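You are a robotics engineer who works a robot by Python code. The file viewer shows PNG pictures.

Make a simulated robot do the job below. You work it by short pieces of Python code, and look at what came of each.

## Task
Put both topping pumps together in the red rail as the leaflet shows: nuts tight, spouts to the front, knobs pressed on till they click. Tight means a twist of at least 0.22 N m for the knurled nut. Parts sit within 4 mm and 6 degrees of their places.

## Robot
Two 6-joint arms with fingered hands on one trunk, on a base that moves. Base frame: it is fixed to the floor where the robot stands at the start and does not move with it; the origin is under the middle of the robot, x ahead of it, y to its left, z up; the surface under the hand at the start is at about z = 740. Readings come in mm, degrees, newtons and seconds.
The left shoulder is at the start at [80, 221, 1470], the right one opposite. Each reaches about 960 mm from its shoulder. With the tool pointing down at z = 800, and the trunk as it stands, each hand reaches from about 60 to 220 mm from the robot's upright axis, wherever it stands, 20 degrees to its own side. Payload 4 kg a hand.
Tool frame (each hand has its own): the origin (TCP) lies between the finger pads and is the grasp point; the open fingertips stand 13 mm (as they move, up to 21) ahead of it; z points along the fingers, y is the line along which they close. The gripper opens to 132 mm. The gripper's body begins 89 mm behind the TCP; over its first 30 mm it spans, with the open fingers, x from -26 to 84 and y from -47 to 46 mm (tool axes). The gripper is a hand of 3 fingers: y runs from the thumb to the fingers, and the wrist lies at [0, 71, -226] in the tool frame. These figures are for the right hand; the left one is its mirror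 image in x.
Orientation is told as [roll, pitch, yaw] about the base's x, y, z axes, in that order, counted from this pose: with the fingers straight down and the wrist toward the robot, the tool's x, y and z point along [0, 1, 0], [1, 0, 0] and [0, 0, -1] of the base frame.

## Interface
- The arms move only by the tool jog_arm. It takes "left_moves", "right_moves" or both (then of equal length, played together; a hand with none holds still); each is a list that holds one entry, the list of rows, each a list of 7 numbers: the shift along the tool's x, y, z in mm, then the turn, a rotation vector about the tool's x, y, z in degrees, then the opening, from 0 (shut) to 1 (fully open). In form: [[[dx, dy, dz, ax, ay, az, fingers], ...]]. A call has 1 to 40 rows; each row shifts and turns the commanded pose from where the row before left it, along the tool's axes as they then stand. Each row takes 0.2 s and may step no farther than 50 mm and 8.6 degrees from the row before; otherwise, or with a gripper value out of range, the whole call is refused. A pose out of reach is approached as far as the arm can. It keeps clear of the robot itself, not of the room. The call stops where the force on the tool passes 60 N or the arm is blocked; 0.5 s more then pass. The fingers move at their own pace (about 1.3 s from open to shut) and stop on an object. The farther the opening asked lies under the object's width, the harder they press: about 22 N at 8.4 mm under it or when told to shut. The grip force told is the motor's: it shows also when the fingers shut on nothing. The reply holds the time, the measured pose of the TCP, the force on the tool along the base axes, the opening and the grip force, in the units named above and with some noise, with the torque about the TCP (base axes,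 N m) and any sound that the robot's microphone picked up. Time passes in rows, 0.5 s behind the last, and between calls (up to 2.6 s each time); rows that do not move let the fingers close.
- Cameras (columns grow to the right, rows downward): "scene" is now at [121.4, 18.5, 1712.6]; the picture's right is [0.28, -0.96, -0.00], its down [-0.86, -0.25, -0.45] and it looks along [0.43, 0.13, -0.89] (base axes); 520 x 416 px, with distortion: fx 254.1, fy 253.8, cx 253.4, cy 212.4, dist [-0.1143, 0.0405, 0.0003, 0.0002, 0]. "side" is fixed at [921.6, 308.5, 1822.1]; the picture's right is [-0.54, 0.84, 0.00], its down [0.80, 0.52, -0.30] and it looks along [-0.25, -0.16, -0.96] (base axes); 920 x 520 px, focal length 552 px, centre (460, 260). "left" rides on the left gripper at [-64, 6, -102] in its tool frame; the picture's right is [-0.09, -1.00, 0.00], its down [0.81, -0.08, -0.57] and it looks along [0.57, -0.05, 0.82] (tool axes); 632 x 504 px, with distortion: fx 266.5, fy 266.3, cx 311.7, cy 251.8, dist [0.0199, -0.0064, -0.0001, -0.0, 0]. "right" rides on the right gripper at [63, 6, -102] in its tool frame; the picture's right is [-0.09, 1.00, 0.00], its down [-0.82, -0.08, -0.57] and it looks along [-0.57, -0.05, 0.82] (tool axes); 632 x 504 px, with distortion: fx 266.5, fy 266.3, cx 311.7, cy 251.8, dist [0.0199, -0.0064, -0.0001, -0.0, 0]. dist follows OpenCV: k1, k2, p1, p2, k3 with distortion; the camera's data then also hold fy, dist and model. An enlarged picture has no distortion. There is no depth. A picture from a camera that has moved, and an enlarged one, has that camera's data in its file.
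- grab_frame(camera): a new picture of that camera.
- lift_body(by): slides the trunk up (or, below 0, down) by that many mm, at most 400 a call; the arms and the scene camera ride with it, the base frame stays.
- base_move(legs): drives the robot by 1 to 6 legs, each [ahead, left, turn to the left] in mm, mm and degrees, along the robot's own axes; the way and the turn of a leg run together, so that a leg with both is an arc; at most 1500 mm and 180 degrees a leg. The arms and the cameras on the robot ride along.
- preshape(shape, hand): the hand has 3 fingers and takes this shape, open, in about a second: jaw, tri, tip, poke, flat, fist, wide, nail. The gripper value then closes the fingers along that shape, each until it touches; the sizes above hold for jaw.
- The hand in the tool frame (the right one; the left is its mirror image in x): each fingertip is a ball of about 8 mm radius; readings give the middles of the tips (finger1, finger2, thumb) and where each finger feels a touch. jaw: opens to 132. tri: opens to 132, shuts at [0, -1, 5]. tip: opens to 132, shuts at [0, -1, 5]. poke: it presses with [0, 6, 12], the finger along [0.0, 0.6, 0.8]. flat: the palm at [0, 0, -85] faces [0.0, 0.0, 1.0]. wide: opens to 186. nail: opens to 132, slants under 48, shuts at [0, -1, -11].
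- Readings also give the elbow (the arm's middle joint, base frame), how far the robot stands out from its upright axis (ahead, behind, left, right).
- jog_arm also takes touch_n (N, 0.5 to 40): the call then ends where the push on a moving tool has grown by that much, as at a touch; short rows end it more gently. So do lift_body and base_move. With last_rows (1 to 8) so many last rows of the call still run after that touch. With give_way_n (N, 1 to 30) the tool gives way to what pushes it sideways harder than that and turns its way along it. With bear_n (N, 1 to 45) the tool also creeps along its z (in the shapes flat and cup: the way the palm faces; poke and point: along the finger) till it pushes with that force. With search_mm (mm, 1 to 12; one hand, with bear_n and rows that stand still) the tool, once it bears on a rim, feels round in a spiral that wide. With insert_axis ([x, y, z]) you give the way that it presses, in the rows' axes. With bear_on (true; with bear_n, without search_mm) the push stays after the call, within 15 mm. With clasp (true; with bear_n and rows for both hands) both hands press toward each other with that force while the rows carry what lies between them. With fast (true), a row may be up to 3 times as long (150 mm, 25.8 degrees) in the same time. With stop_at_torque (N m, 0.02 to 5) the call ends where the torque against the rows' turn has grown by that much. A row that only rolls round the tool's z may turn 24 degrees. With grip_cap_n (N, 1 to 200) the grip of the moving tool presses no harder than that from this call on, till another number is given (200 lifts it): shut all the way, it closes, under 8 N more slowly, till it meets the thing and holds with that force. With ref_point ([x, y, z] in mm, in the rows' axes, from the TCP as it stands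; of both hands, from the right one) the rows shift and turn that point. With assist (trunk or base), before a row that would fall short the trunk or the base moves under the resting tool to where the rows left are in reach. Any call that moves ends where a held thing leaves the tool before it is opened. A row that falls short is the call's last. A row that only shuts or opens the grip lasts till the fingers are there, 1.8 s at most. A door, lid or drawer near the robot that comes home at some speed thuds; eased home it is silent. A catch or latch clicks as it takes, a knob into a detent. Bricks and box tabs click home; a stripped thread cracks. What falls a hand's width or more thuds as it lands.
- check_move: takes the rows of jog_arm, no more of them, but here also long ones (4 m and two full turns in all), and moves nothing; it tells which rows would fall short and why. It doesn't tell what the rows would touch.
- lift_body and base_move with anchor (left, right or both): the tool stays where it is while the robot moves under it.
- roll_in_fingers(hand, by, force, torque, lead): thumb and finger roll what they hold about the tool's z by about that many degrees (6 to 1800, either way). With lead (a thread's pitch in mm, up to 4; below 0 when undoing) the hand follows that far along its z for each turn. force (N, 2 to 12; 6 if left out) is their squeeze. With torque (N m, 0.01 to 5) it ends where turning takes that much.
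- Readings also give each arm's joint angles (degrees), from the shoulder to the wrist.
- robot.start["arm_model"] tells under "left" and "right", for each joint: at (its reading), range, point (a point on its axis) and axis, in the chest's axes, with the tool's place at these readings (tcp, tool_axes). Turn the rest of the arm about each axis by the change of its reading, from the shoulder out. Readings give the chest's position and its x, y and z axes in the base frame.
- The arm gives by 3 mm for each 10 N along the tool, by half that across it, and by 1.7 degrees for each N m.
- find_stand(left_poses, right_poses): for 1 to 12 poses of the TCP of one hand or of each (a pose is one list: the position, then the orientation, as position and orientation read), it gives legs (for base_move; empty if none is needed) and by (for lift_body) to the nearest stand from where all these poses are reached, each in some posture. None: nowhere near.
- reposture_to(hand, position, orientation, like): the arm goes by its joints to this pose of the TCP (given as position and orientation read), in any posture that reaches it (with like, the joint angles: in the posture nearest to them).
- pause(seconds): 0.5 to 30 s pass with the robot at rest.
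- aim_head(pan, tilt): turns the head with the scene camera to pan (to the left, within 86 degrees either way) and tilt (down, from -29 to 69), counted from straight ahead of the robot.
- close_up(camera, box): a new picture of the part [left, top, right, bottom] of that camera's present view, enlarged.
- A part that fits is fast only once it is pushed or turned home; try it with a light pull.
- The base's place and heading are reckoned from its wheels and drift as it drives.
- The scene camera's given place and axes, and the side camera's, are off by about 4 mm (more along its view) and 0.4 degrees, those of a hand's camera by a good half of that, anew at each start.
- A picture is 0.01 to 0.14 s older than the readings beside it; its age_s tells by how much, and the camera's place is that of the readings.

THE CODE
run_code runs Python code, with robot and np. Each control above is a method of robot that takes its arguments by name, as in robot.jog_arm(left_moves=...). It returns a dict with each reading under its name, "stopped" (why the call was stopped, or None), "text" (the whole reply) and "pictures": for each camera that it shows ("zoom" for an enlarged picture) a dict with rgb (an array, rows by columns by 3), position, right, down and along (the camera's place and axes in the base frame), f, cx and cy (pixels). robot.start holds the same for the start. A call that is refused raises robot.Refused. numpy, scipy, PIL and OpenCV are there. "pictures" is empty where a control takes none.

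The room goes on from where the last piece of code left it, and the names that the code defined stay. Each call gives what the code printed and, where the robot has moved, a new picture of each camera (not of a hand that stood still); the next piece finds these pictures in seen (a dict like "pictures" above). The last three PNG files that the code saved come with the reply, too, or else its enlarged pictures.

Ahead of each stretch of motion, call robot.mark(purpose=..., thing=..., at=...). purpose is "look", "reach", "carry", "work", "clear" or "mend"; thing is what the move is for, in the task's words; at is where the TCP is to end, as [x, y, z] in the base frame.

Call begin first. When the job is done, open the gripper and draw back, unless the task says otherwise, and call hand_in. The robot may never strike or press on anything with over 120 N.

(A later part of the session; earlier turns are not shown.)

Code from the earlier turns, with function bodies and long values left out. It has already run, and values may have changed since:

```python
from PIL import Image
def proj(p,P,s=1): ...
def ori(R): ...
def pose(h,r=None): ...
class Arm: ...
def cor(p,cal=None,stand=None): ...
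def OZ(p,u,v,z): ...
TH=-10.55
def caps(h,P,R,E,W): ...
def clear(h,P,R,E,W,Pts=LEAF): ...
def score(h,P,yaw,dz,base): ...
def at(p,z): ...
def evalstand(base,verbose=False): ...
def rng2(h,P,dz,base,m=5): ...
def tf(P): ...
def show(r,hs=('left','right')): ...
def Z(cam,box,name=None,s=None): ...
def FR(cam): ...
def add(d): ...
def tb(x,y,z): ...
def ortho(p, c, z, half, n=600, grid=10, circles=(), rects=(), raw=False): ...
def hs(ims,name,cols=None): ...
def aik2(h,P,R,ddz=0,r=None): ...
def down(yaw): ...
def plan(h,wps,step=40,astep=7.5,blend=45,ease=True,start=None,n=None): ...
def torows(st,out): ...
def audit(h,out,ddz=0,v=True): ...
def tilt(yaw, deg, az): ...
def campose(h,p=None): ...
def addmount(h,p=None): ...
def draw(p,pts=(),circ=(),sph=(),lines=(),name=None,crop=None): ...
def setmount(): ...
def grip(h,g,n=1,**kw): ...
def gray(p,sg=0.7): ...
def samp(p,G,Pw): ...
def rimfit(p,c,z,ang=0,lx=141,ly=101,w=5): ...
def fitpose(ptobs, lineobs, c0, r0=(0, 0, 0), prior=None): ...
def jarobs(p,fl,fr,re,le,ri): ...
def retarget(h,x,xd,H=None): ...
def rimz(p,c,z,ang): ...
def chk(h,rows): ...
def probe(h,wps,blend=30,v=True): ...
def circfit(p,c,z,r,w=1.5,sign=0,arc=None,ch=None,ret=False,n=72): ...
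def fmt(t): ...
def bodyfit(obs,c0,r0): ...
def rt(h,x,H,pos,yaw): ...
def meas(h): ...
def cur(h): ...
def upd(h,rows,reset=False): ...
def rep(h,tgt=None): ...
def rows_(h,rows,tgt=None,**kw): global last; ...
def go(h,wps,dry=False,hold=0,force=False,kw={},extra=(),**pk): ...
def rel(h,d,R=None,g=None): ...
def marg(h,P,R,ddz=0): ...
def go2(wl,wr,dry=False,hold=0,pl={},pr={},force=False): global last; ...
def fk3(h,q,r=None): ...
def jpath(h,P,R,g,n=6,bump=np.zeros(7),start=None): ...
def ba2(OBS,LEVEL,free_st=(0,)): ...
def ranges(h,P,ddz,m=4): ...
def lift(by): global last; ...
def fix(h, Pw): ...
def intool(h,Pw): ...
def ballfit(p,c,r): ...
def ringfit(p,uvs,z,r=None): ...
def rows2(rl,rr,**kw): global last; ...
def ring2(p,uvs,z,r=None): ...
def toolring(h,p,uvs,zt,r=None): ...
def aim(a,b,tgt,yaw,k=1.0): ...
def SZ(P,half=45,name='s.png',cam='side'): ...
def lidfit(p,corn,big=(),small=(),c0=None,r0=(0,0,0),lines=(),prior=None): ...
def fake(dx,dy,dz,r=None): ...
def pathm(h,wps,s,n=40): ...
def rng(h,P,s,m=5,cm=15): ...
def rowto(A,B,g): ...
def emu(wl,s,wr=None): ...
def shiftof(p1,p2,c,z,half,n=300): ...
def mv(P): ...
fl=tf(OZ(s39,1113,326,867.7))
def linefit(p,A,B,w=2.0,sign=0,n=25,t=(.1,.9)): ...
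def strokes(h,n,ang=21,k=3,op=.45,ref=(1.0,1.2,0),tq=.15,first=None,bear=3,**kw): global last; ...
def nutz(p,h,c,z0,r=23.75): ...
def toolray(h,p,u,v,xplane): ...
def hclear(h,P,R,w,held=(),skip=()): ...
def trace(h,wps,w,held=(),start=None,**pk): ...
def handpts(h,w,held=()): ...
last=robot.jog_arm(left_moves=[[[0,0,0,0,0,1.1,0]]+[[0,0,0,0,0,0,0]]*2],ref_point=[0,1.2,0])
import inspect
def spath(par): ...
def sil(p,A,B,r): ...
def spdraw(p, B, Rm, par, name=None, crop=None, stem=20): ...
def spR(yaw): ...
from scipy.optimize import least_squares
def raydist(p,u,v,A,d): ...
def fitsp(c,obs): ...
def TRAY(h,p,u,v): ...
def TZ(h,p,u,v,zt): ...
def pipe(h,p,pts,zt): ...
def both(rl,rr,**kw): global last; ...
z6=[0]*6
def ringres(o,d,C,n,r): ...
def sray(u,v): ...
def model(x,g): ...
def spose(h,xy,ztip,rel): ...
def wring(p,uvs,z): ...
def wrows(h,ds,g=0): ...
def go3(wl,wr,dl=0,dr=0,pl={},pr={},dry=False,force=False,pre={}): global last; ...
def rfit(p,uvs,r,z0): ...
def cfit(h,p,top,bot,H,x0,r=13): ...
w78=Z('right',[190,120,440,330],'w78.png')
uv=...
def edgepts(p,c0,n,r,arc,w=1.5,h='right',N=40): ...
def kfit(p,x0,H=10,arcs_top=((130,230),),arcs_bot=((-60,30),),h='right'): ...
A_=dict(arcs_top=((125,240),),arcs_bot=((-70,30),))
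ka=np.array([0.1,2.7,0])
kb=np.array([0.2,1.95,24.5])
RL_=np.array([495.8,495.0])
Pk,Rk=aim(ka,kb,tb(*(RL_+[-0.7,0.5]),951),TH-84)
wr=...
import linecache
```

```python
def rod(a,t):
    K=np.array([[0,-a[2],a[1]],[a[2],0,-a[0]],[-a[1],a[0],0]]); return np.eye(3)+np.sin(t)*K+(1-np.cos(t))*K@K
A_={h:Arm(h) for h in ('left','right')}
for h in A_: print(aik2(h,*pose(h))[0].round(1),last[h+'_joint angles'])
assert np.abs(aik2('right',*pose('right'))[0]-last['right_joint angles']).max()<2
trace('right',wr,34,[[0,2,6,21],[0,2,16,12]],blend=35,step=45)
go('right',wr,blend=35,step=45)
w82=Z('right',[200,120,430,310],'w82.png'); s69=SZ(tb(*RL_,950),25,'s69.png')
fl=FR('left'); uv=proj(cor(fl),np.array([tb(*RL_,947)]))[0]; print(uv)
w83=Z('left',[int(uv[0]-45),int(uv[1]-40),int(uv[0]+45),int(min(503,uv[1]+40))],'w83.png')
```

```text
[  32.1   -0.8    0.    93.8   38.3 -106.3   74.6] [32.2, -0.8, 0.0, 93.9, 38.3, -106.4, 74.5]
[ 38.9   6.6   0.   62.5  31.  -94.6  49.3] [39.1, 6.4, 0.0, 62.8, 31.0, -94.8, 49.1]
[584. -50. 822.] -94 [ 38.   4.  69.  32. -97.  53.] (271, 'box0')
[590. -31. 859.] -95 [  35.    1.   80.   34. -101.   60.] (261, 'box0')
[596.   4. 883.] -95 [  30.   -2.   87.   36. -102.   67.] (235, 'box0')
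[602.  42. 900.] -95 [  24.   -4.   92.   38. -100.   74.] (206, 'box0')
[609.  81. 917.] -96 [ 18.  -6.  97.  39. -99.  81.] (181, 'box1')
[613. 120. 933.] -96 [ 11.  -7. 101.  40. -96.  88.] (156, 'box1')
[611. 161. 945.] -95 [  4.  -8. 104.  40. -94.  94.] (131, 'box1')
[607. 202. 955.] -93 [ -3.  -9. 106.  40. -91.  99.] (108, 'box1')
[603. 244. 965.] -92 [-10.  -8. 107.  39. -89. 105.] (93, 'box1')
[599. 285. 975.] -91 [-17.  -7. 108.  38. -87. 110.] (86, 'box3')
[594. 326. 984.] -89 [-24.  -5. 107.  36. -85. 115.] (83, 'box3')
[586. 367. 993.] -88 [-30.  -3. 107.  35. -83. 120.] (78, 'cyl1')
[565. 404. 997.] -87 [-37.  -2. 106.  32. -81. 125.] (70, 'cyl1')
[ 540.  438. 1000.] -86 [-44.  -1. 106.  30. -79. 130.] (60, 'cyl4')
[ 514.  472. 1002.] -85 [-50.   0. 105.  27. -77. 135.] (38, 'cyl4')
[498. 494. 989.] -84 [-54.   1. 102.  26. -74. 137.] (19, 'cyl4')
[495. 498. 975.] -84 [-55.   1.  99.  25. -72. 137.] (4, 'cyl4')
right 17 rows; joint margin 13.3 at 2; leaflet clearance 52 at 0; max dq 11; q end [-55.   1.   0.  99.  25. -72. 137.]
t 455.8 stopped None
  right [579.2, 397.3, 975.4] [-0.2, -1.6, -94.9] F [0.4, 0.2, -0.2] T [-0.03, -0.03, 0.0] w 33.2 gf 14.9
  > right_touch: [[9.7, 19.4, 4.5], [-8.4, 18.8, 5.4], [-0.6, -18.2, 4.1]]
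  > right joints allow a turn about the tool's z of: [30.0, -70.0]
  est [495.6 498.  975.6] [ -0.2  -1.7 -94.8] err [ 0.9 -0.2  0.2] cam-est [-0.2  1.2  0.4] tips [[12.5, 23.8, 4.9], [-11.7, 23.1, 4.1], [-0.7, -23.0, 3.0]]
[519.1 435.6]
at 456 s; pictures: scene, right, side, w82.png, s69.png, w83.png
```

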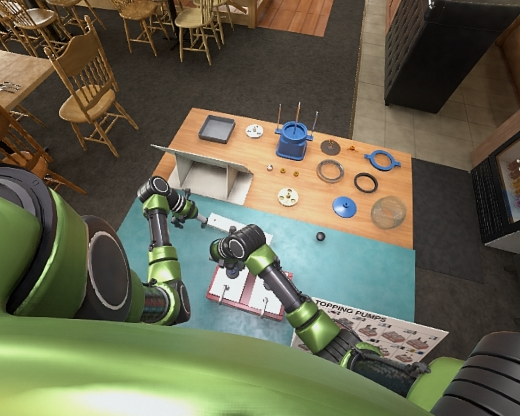

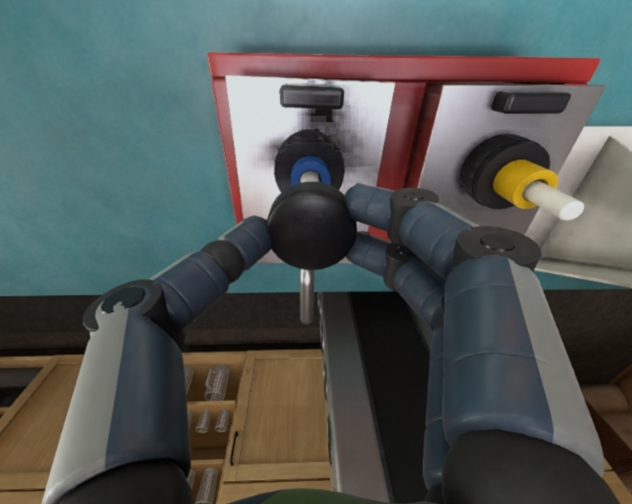

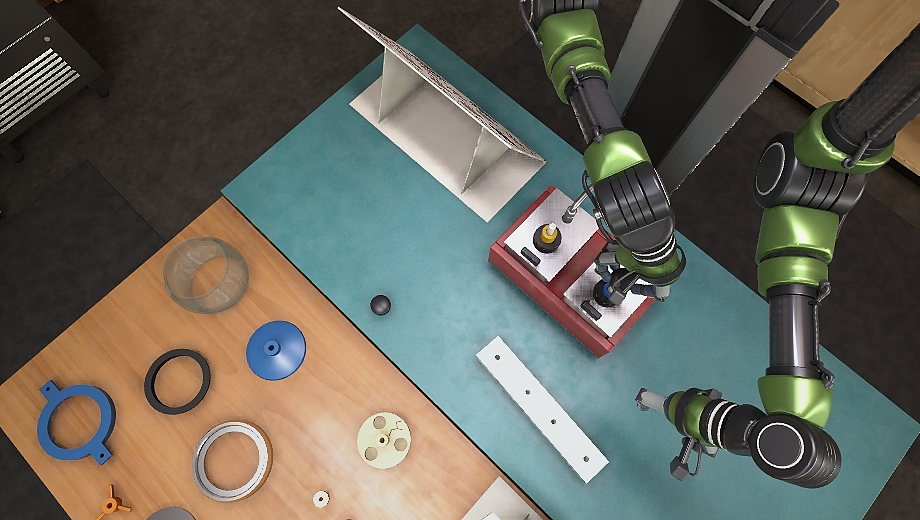

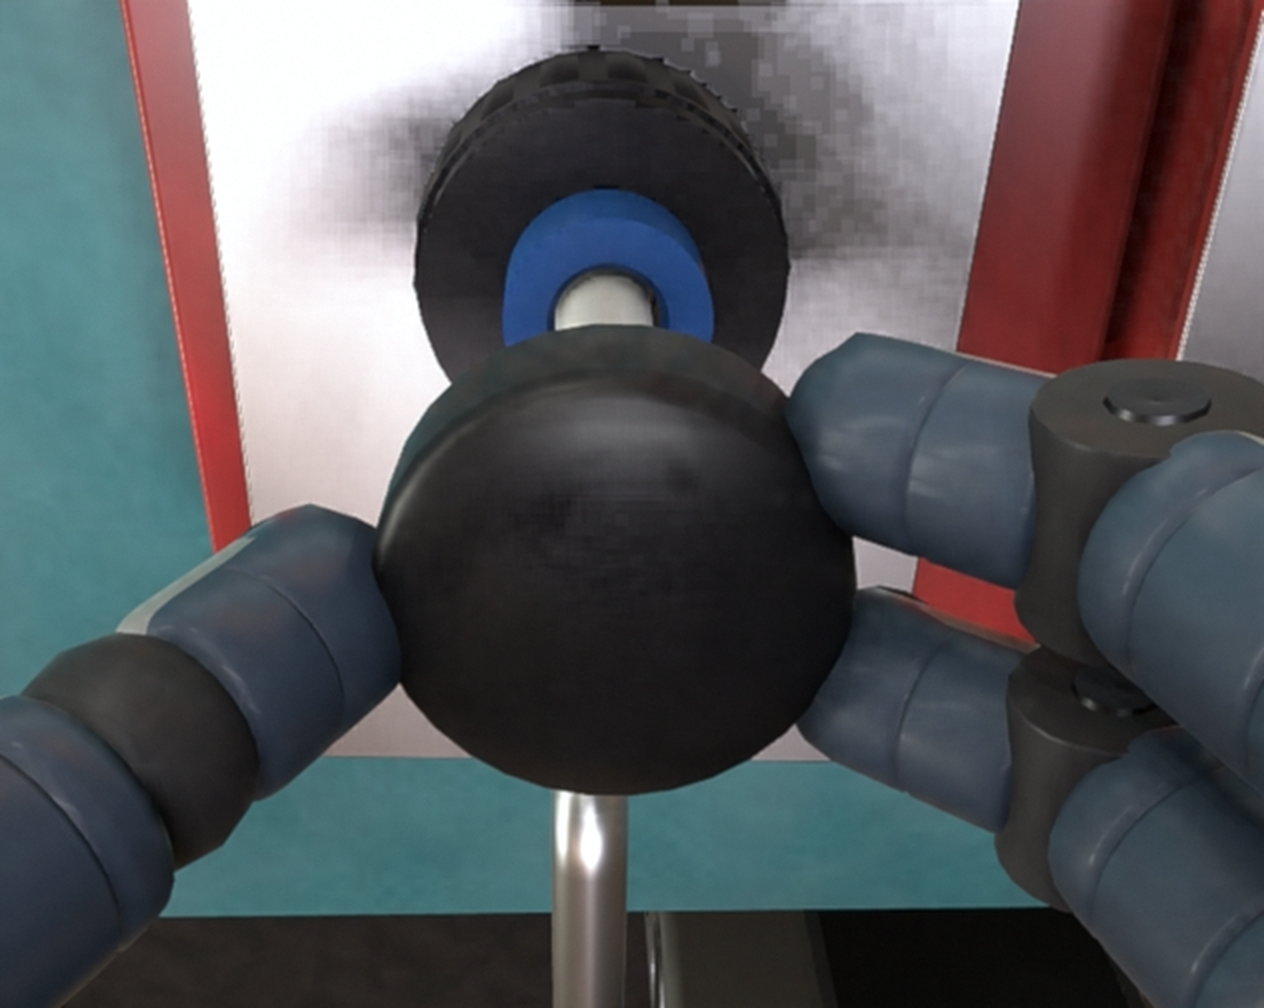

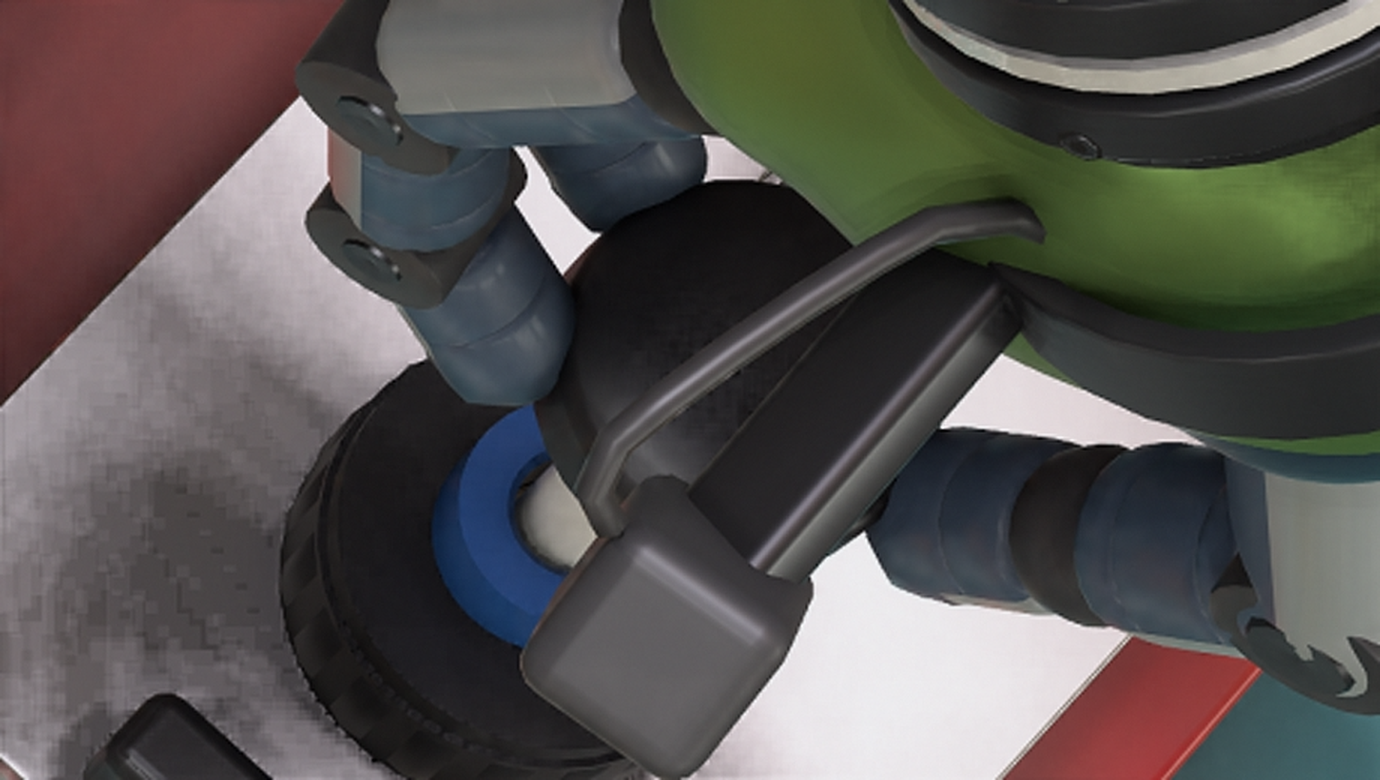

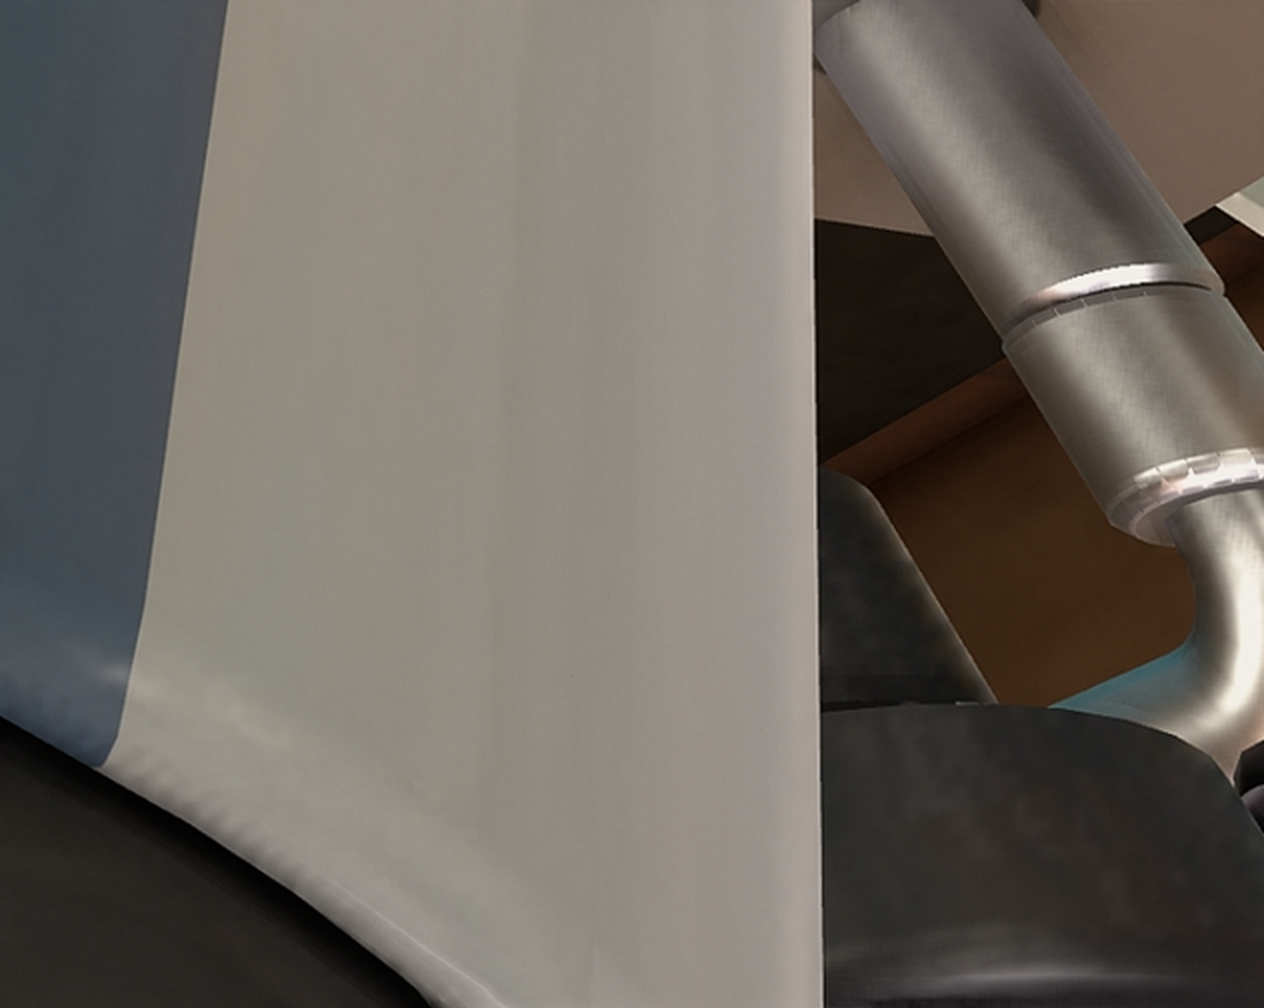

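```python
kx,kn=kfit(w82,[0,1.8,0.3,0,0],arcs_top=((125,150),(200,240)),arcs_bot=((-70,30),))
kx,kn=cfit('right',w82,[(376,570),(856,590),(615,795),(440,728),(785,733),(525,783),(705,782),(402,680)],[(615,324),(515,343),(715,345),(435,402),(393,475),(780,390)],10,[0,2,0.3,0,0],r=19.9)
Pc_,Rc_=campose('right',w82); print('cam tcp',tf(Pc_))
for zz in (905,906.5):
    print('collar',wring(w82,[(503,320),(714,320),(608,218),(530,252),(686,252)],zz),'rod',wring(w82,[(554,320),(655,320),(604,272),(568,287),(641,287)],zz))
print('nut',wring(w82,[(414,275),(790,270),(445,375),(765,365),(600,95),(470,145),(735,145)],892))
print('knob top',tf(Pc_+Rc_@[0.1,1.7,0.3]))
print('w78 rod tip',rfit(w78,[(546,805),(722,800),(635,741),(635,879),(570,760),(700,760)],6,942),'collar',rfit(w78,[(482,490),(759,520),(620,397),(520,430),(515,600)],13,906))
print('side knob',wring(s69,[(740,180),(790,187),(845,235),(600,237),(574,280),(700,184)],975),wring(s69,[(534,402),(548,455),(580,497),(828,553),(868,530)],965))
print('side collar',wring(s69,[(458,510),(475,450),(520,410),(480,572),(545,612)],906))
```

```text
[ 0.6  1.2  0.5 -2.3  0.4] mouth [-0.4  1.4 24.9] 0.038
top [0.6 1.7 1.2] tilt [-5.2 -2.6] bottom [-0.3  1.3 11.1] res 0.134
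cam tcp [495.4 499.1 976. ]
collar [493.2 496.3  13.1] rod [493.6 496.7   6.3]
collar [493.8 496.3  13. ] rod [494.2 496.8   6.2]
nut [493.1 496.6  24.5]
knob top [495.7 497.4 975.8]
w78 rod tip [496.9 494.5 944.5] collar [495.5 494.  903.2]
side knob [497.4 492.7  16.7] [497.7 495.5  20.4]
side collar [497.  493.6  12.1]
at 456 s; pictures: none, as the robot has not moved
```

```python
def wfix(p,uvs,z,r,c0):
    pts=np.array([tf(OZ(p,u,v,z))[:2] for u,v in uvs]); f=least_squares(lambda x:np.linalg.norm(pts-x,axis=1)-r,c0); return f.x.round(2),f.fun.round(2)
print(wfix(s69,[(740,180),(790,187),(845,235),(600,237),(574,280),(700,184)],975.3,19.9,RL_))
print(wfix(s69,[(534,402),(548,455),(580,497),(828,553),(868,530)],965.3,19.9,RL_))
print(wfix(s69,[(458,510),(475,450),(520,410),(480,572),(545,612)],906,13,RL_))
I=ortho(s69,RL_,970,32,n=800,grid=5,circles=[(497.3,496,20)]); I.save('o61.png')
k6=SZ(tb(*RL_,955),14,'k6.png',cam='scene')
```

```text
(array([499.7, 495.9]), array([ 0.5,  0.7, -1.4, -0.2, -0.6,  0.3]))
(array([498.4, 495.8]), array([-0. ,  0.3, -0.2, -0.2,  0.2]))
(array([496.2, 494.5]), array([ 0.2, -0.2, -0.3,  0.3, -0.6]))
at 456 s; pictures: o61.png, k6.png
```

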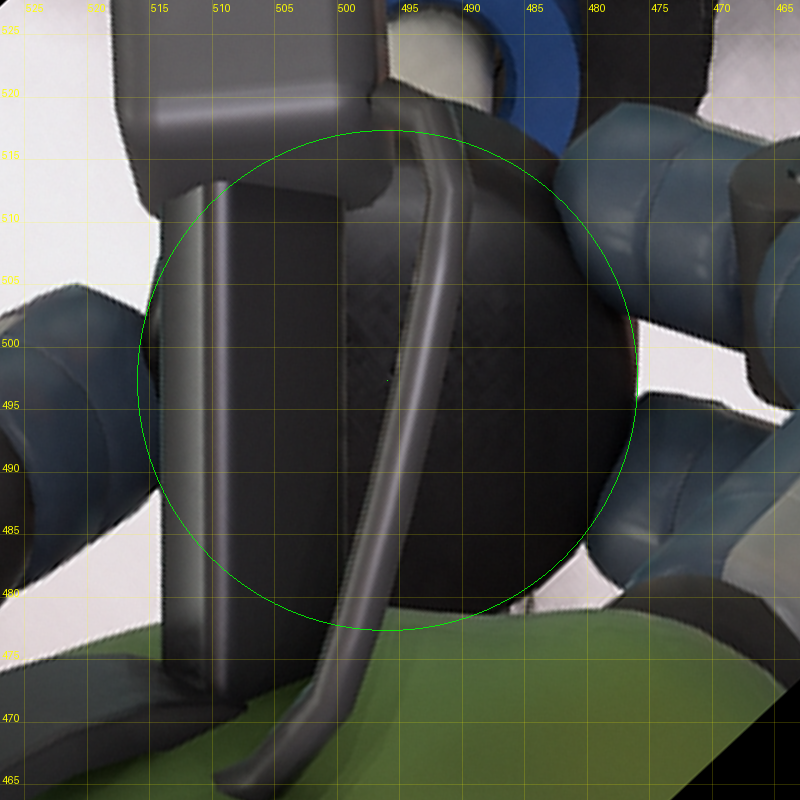

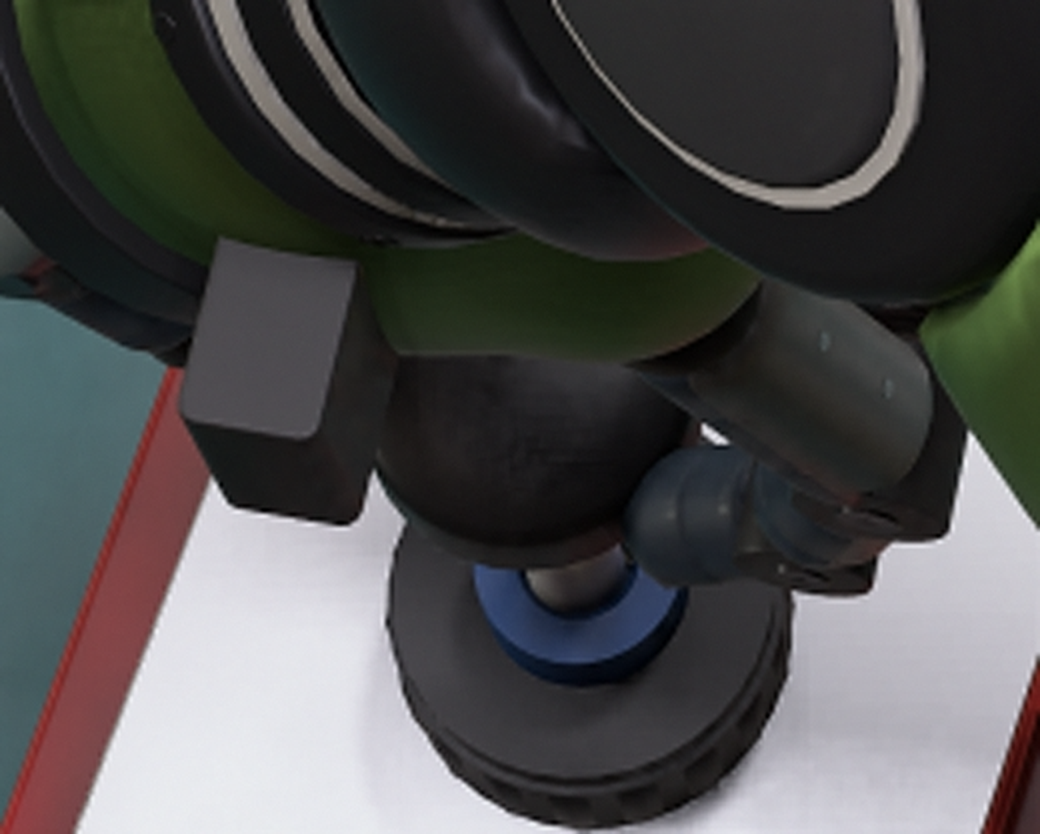

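```python
rows=wrows('right',[(-1.4,-0.7,-2),(-0.8,-0.4,-2.5),(0,0,-2.5),(0,0,-2),(0,0,-2)]+[(0,0,-2.5)]*8)
rows_('right',rows,touch_n=3,grip_cap_n=22)
print([l for l in last['text'].split('\n') if 'sound' in l or 'click' in l])
w84=Z('right',[200,120,430,310],'w84.png'); k7=SZ(tb(*RL_,945),14,'k7.png',cam='scene')
```

```text
t 458.4 stopped stopped in row 11 (right hand): the force on the tool changed by as much as was asked; the commanded pose now lies on the row's line, as far along as the tool got
  right [578.3, 399.0, 956.9] [-0.2, -1.5, -94.9] F [-0.6, -0.9, -0.3] T [0.03, -0.01, -0.01] w 33.3 gf 19.7
  > right_touch: [[9.4, 18.7, 4.3], [-8.1, 19.2, 4.7], [-0.4, -17.9, 4.0]]
  > right joints allow a turn about the tool's z of: [30.0, -80.0]
  > heard: snap
  > stopped in row 11 (right hand): the force on the tool changed by as much as was asked; the commanded pose now lies on the row's line, as far along as the tool got
  est [495.  498.2 957.2] [ -0.2  -1.6 -94.9]  cam-est [-0.4  0.1  0.3] tips [[12.5, 23.8, 4.9], [-12.0, 23.7, 5.3], [0.5, -22.6, 3.4]]
[]
at 459 s; pictures: scene, right, side, w84.png, k7.png
```

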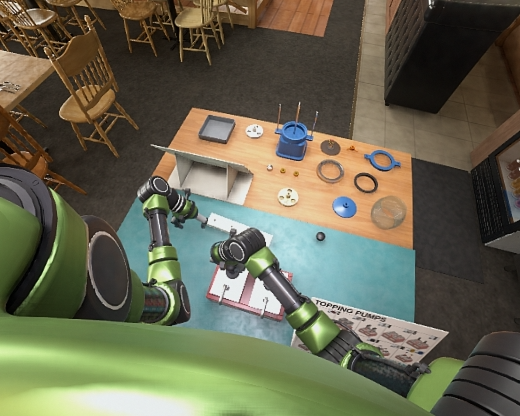

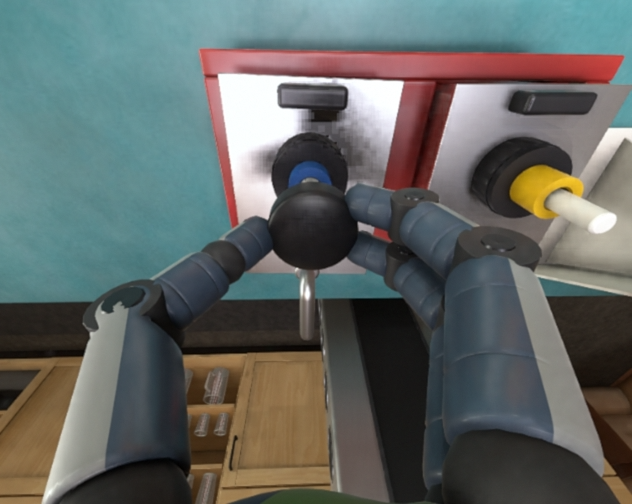

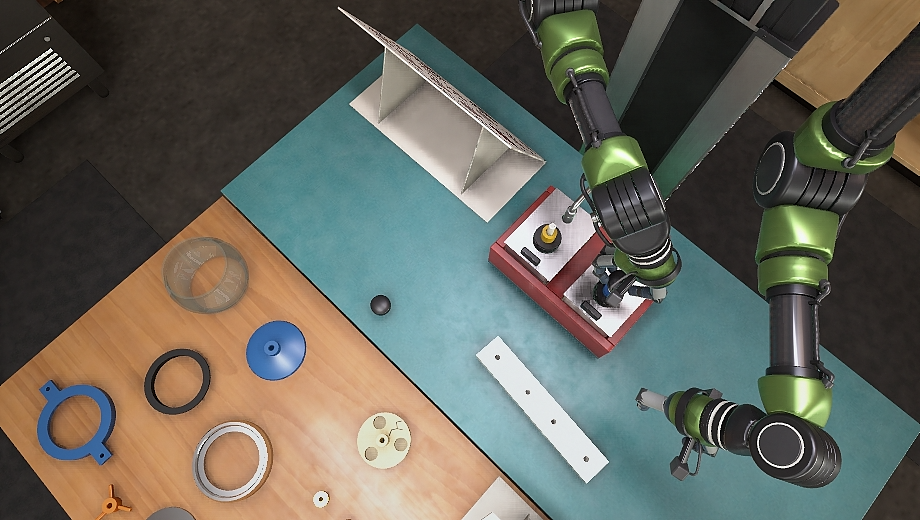

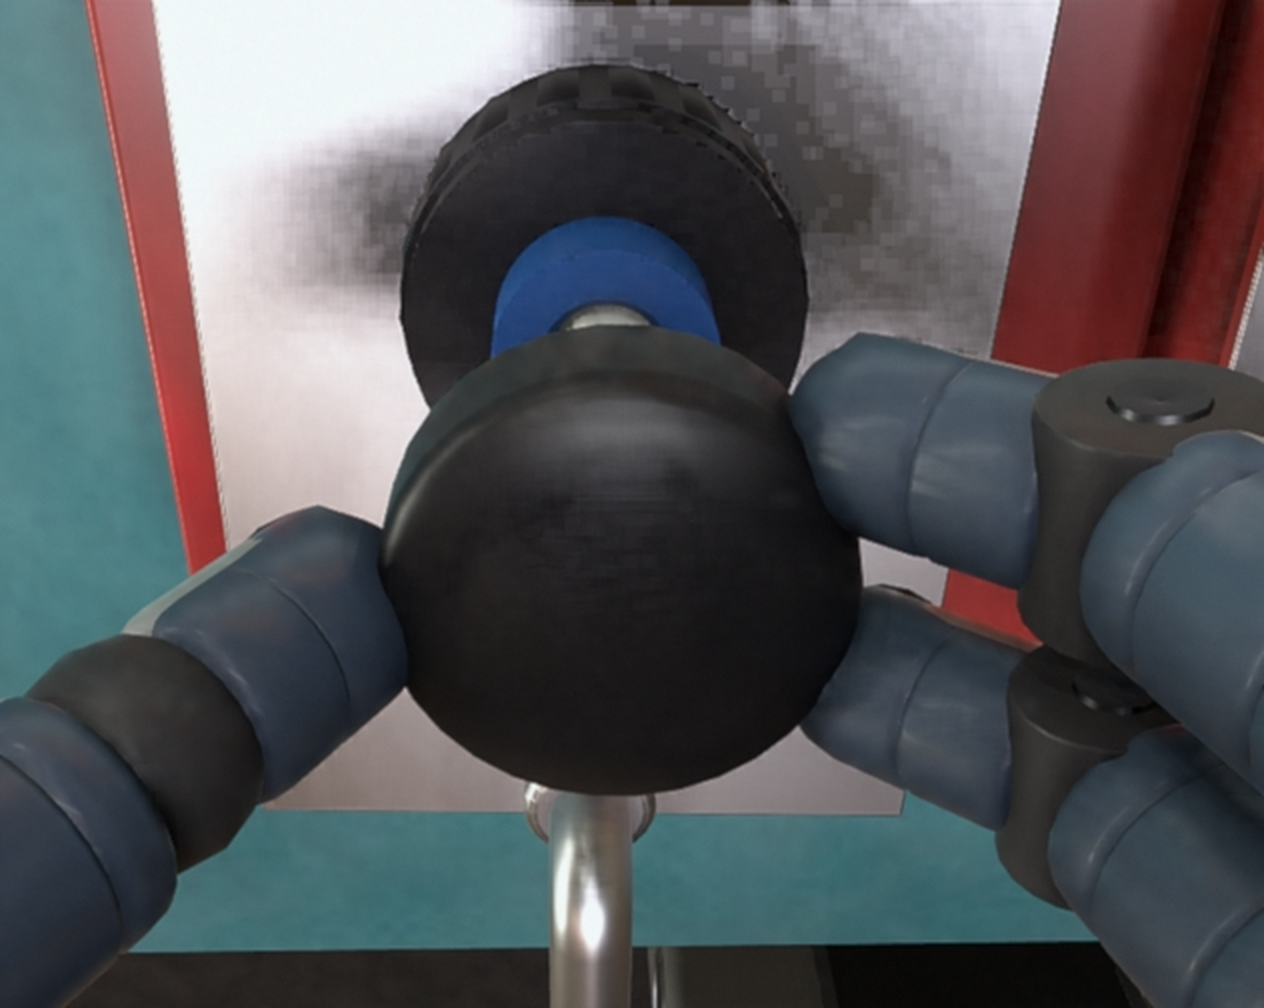

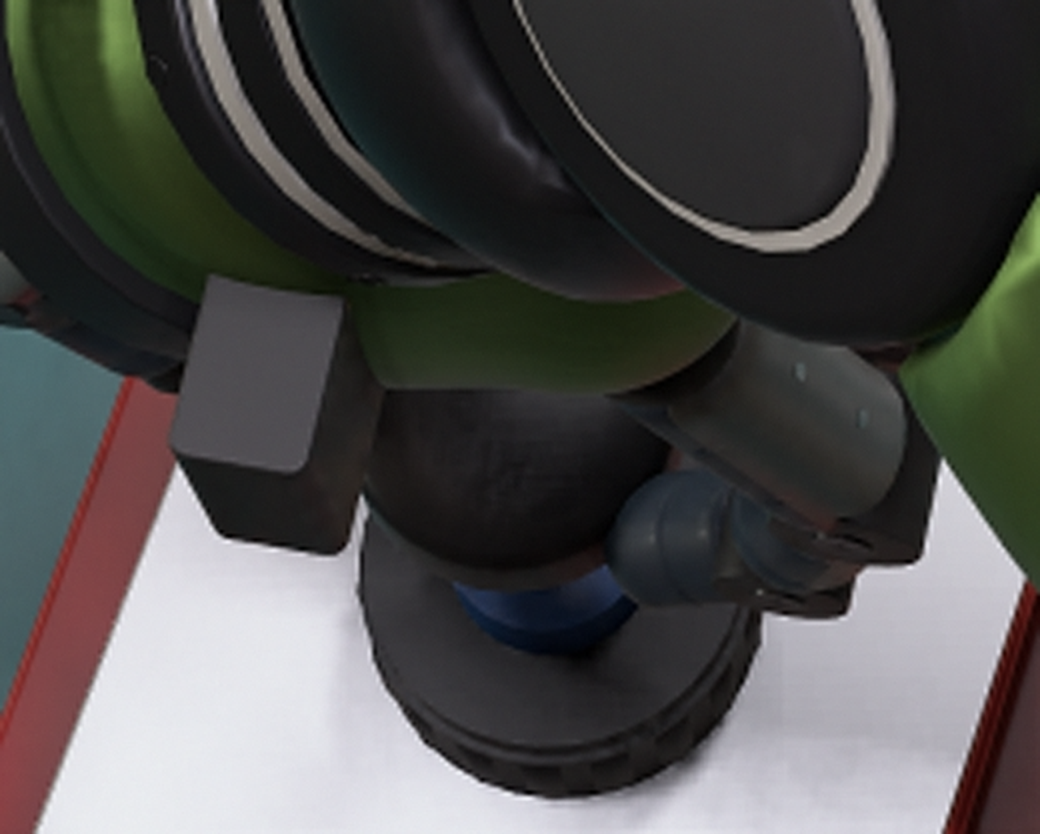

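```python
robot.mark(purpose='work',thing='first knob, light pull',at=[float(v) for v in cur('right')[0]+[0,0,1.5]])
rows_('right',wrows('right',[(0,0,0.7),(0,0,0.7)])+[z6+[0]]*4)
print([l for l in last['text'].split('\n') if 'mean' in l or 'heard' in l])
w85=Z('right',[200,120,430,310],'w85.png')
```

```text
t 460.0 stopped None
  right [577.4, 397.3, 958.7] [-0.2, -1.5, -94.9] F [-0.3, 0.2, -0.8] T [0.05, -0.03, -0.02] w 33.2 gf 20.2
  > right_touch: [[8.7, 19.1, 4.8], [-9.0, 18.6, 5.7], [-0.2, -16.7, 3.8]]
  > right joints allow a turn about the tool's z of: [30.0, -80.0]
  est [494.9 497.9 958.5] [ -0.2  -1.6 -94.9]  cam-est [-0.7  0.1 -0.8] tips [[12.5, 23.8, 4.9], [-12.0, 23.7, 5.3], [0.5, -22.6, 3.4]]
['left_mean force: [0.03, 0.06, 0.1]', 'right_mean force: [-0.29, 0.41, -0.4]']
at 460 s; pictures: scene, side, w85.png
```

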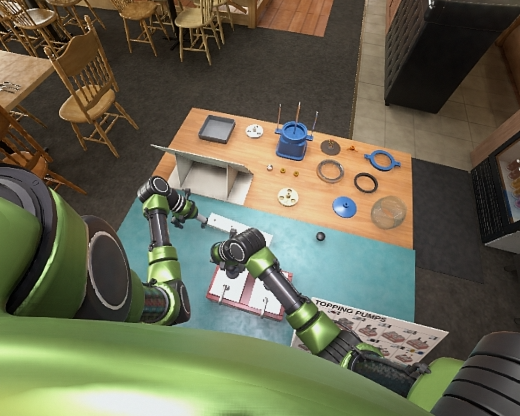

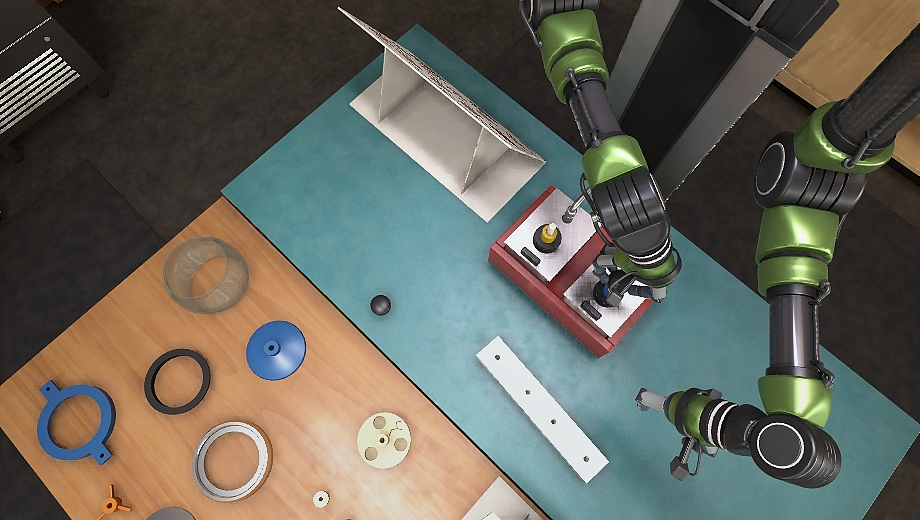

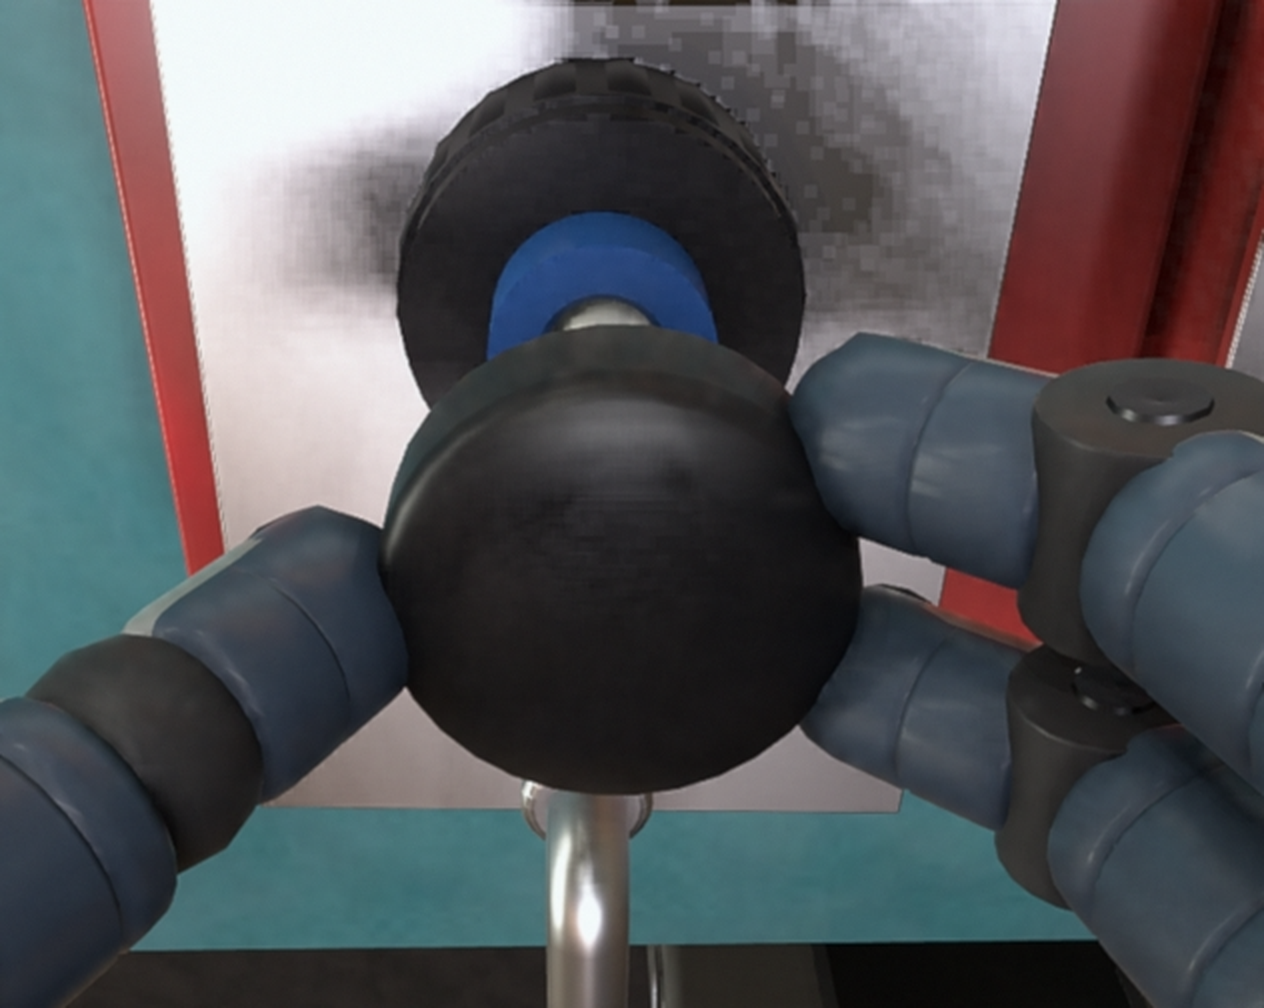

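```python
W=Image.new('RGB',(1280,1024))
for i,k in enumerate(['h2','w17','w18','w19']):
    v=globals()[k]; W.paste(Image.fromarray(np.asarray(v['rgb']).astype(np.uint8)).resize((640,512)),((i%2)*640,(i//2)*512))
W.save('old.png')
hits=[]
for k in list(linecache.cache):
    if k.startswith('code'):
        src=''.join(linecache.getlines(k))
        if 'piston' in src: hits.append(k)
print(hits)
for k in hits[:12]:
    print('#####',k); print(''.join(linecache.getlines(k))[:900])
```

```text
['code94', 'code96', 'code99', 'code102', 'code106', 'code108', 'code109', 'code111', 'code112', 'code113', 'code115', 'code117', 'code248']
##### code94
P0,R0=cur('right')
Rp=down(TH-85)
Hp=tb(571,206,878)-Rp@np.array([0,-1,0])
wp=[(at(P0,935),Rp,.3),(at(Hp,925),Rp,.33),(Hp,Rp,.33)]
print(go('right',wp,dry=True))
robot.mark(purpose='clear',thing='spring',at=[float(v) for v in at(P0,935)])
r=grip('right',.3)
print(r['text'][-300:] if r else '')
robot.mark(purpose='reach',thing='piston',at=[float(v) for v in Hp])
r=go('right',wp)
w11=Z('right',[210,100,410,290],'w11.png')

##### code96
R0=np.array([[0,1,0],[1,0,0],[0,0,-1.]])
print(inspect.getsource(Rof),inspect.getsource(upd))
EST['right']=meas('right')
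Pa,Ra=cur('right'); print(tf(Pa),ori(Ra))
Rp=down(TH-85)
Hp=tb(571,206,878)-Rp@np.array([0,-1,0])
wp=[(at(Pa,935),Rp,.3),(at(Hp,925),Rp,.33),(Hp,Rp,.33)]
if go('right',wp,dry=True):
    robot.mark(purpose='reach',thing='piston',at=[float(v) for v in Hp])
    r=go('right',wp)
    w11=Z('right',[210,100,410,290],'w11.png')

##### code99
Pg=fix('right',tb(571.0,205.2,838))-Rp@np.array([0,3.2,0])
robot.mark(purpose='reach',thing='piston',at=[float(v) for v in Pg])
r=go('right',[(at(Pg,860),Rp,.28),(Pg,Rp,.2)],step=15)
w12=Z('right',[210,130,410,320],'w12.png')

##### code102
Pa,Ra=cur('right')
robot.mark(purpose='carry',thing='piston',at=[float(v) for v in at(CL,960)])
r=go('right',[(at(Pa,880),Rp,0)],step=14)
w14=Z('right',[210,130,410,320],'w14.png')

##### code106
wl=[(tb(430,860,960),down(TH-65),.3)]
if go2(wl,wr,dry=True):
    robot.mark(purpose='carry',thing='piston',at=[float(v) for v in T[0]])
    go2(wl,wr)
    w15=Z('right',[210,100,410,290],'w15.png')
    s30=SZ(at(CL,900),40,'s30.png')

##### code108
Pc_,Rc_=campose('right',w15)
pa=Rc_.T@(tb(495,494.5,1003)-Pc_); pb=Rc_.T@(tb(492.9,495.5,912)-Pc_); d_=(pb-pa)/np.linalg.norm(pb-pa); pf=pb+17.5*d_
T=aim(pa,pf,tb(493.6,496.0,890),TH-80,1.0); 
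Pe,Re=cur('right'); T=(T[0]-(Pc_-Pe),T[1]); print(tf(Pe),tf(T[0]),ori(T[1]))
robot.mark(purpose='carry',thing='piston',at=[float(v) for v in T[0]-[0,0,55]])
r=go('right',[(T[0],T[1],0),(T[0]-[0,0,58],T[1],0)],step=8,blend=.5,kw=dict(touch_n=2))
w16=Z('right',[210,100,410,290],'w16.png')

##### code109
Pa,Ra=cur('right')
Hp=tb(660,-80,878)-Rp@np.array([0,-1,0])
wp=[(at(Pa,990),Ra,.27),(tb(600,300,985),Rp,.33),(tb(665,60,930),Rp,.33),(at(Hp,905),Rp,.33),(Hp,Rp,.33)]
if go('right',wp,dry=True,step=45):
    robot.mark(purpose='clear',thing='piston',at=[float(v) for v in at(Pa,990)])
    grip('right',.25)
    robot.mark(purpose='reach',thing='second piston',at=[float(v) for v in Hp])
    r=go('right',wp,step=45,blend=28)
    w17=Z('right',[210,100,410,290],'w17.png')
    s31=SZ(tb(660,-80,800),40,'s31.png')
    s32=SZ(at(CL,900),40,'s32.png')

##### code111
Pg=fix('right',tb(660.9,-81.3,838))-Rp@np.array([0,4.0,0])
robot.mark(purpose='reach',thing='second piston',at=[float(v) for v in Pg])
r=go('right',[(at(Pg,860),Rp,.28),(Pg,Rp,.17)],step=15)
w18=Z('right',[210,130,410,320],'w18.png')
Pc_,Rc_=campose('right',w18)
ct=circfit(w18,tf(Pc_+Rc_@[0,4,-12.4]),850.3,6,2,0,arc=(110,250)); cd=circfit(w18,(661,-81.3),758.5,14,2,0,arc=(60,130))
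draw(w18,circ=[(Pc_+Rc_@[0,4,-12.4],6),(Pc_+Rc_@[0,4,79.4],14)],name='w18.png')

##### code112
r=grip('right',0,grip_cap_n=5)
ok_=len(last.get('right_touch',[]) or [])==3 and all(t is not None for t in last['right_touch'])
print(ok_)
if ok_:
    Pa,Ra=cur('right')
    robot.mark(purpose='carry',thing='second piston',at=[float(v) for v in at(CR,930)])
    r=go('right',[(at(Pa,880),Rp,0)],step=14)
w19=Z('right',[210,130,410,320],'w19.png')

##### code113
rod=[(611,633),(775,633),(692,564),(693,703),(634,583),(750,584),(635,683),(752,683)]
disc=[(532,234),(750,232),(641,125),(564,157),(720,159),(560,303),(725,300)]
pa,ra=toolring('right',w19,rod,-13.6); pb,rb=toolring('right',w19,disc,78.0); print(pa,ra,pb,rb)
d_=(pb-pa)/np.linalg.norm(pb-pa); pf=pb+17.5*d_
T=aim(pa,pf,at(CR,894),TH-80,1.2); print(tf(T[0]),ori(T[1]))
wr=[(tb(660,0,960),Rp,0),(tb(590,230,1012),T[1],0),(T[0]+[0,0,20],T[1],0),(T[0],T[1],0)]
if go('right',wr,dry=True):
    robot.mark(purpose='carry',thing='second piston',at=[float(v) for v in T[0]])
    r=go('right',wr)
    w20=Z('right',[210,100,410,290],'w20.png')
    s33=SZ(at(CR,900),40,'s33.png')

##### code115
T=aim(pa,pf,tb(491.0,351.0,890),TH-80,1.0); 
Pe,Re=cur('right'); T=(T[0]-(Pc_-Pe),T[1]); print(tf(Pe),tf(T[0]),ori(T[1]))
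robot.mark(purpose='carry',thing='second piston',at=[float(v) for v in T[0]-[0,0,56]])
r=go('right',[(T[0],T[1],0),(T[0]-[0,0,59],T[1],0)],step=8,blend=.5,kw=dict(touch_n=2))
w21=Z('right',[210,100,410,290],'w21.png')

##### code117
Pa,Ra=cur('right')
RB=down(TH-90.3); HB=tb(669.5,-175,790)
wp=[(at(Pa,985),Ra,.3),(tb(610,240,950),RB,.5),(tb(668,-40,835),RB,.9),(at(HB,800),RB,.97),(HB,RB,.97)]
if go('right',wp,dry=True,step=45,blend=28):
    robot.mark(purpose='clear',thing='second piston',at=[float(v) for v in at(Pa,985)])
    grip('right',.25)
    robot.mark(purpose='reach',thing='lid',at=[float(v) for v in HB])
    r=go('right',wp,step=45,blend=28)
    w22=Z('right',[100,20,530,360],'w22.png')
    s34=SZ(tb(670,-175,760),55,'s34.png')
at 460 s; pictures: old.png
```

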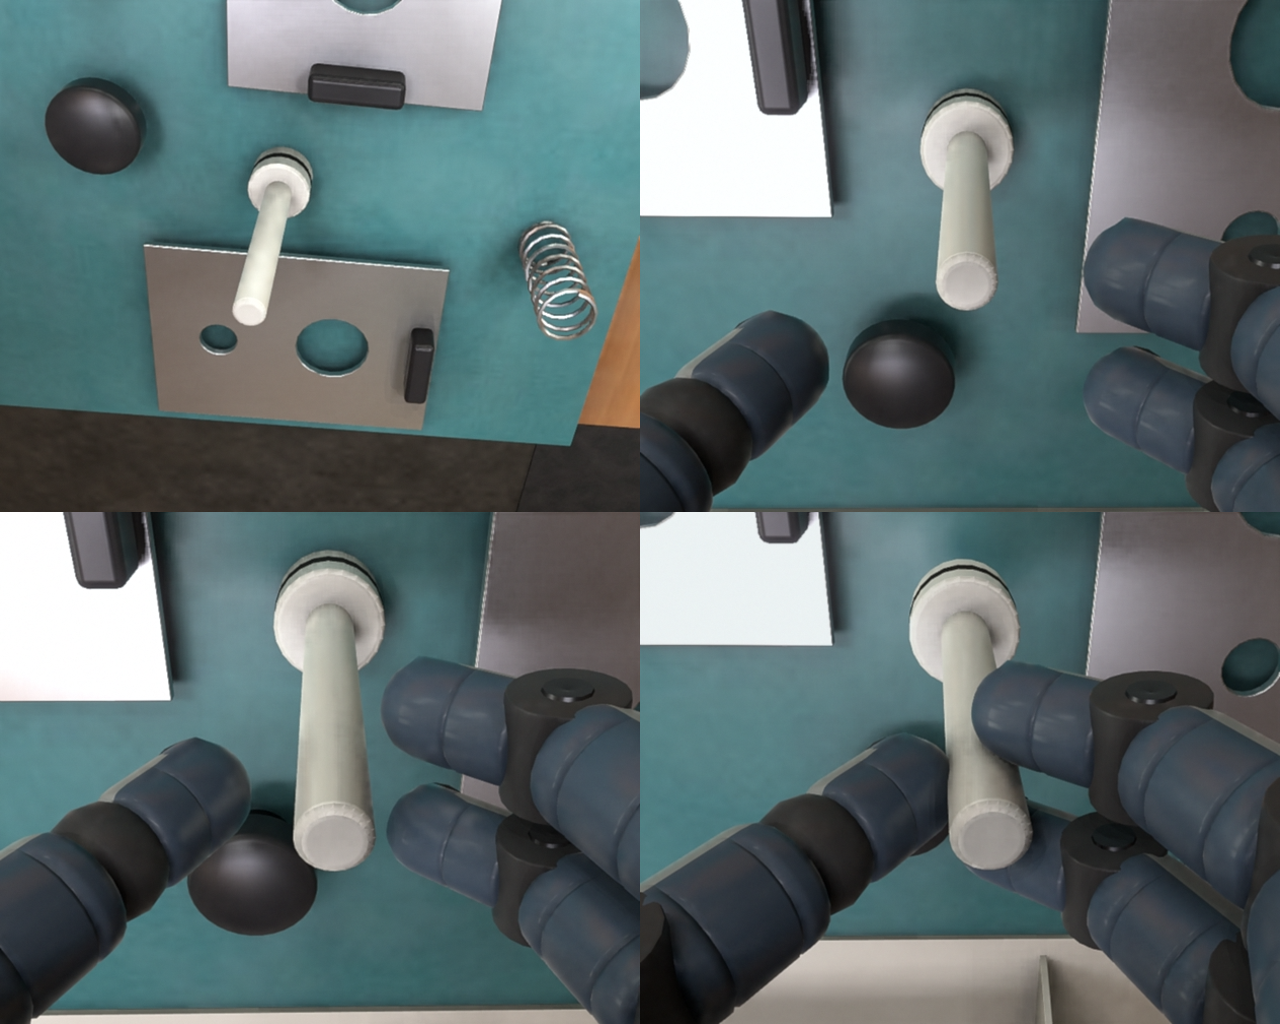

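```python
robot.mark(purpose='work',thing='first knob, press home',at=[float(v) for v in cur('right')[0]-[0,0,4]])
rows_('right',wrows('right',[(0,0,-1.5),(0,0,-2),(0,0,-2),(0,0,-1.5)])+[z6+[0]]*3,grip_cap_n=22)
print([l for l in last['text'].split('\n') if 'mean' in l or 'heard' in l], tf(meas('right')[0]))
w86=Z('right',[200,120,430,310],'w86.png')
```

```text
t 461.6 stopped None
  right [577.6, 398.8, 956.5] [-0.1, -1.5, -94.9] F [-1.8, -1.4, 10.8] T [-0.1, -0.01, 0.02] w 33.8 gf 22.1
  > right_touch: [[8.8, 19.5, 4.8], [-8.8, 18.8, 5.3], [0.9, -17.7, 3.1]]
  > right joints allow a turn about the tool's z of: [30.0, -80.0]
  est [494.6 498.1 953.1] [ -0.2  -1.6 -94.9]  cam-est [-1.4  1.3  4.4] tips [[12.5, 23.8, 4.9], [-12.5, 23.4, 4.5], [0.5, -22.6, 3.4]]
['left_mean force: [0.34, -0.21, 0.15]', 'right_mean force: [-1.23, -0.81, 10.21]'] [494.  498.6 957. ]
at 462 s; pictures: scene, side, w86.png
```

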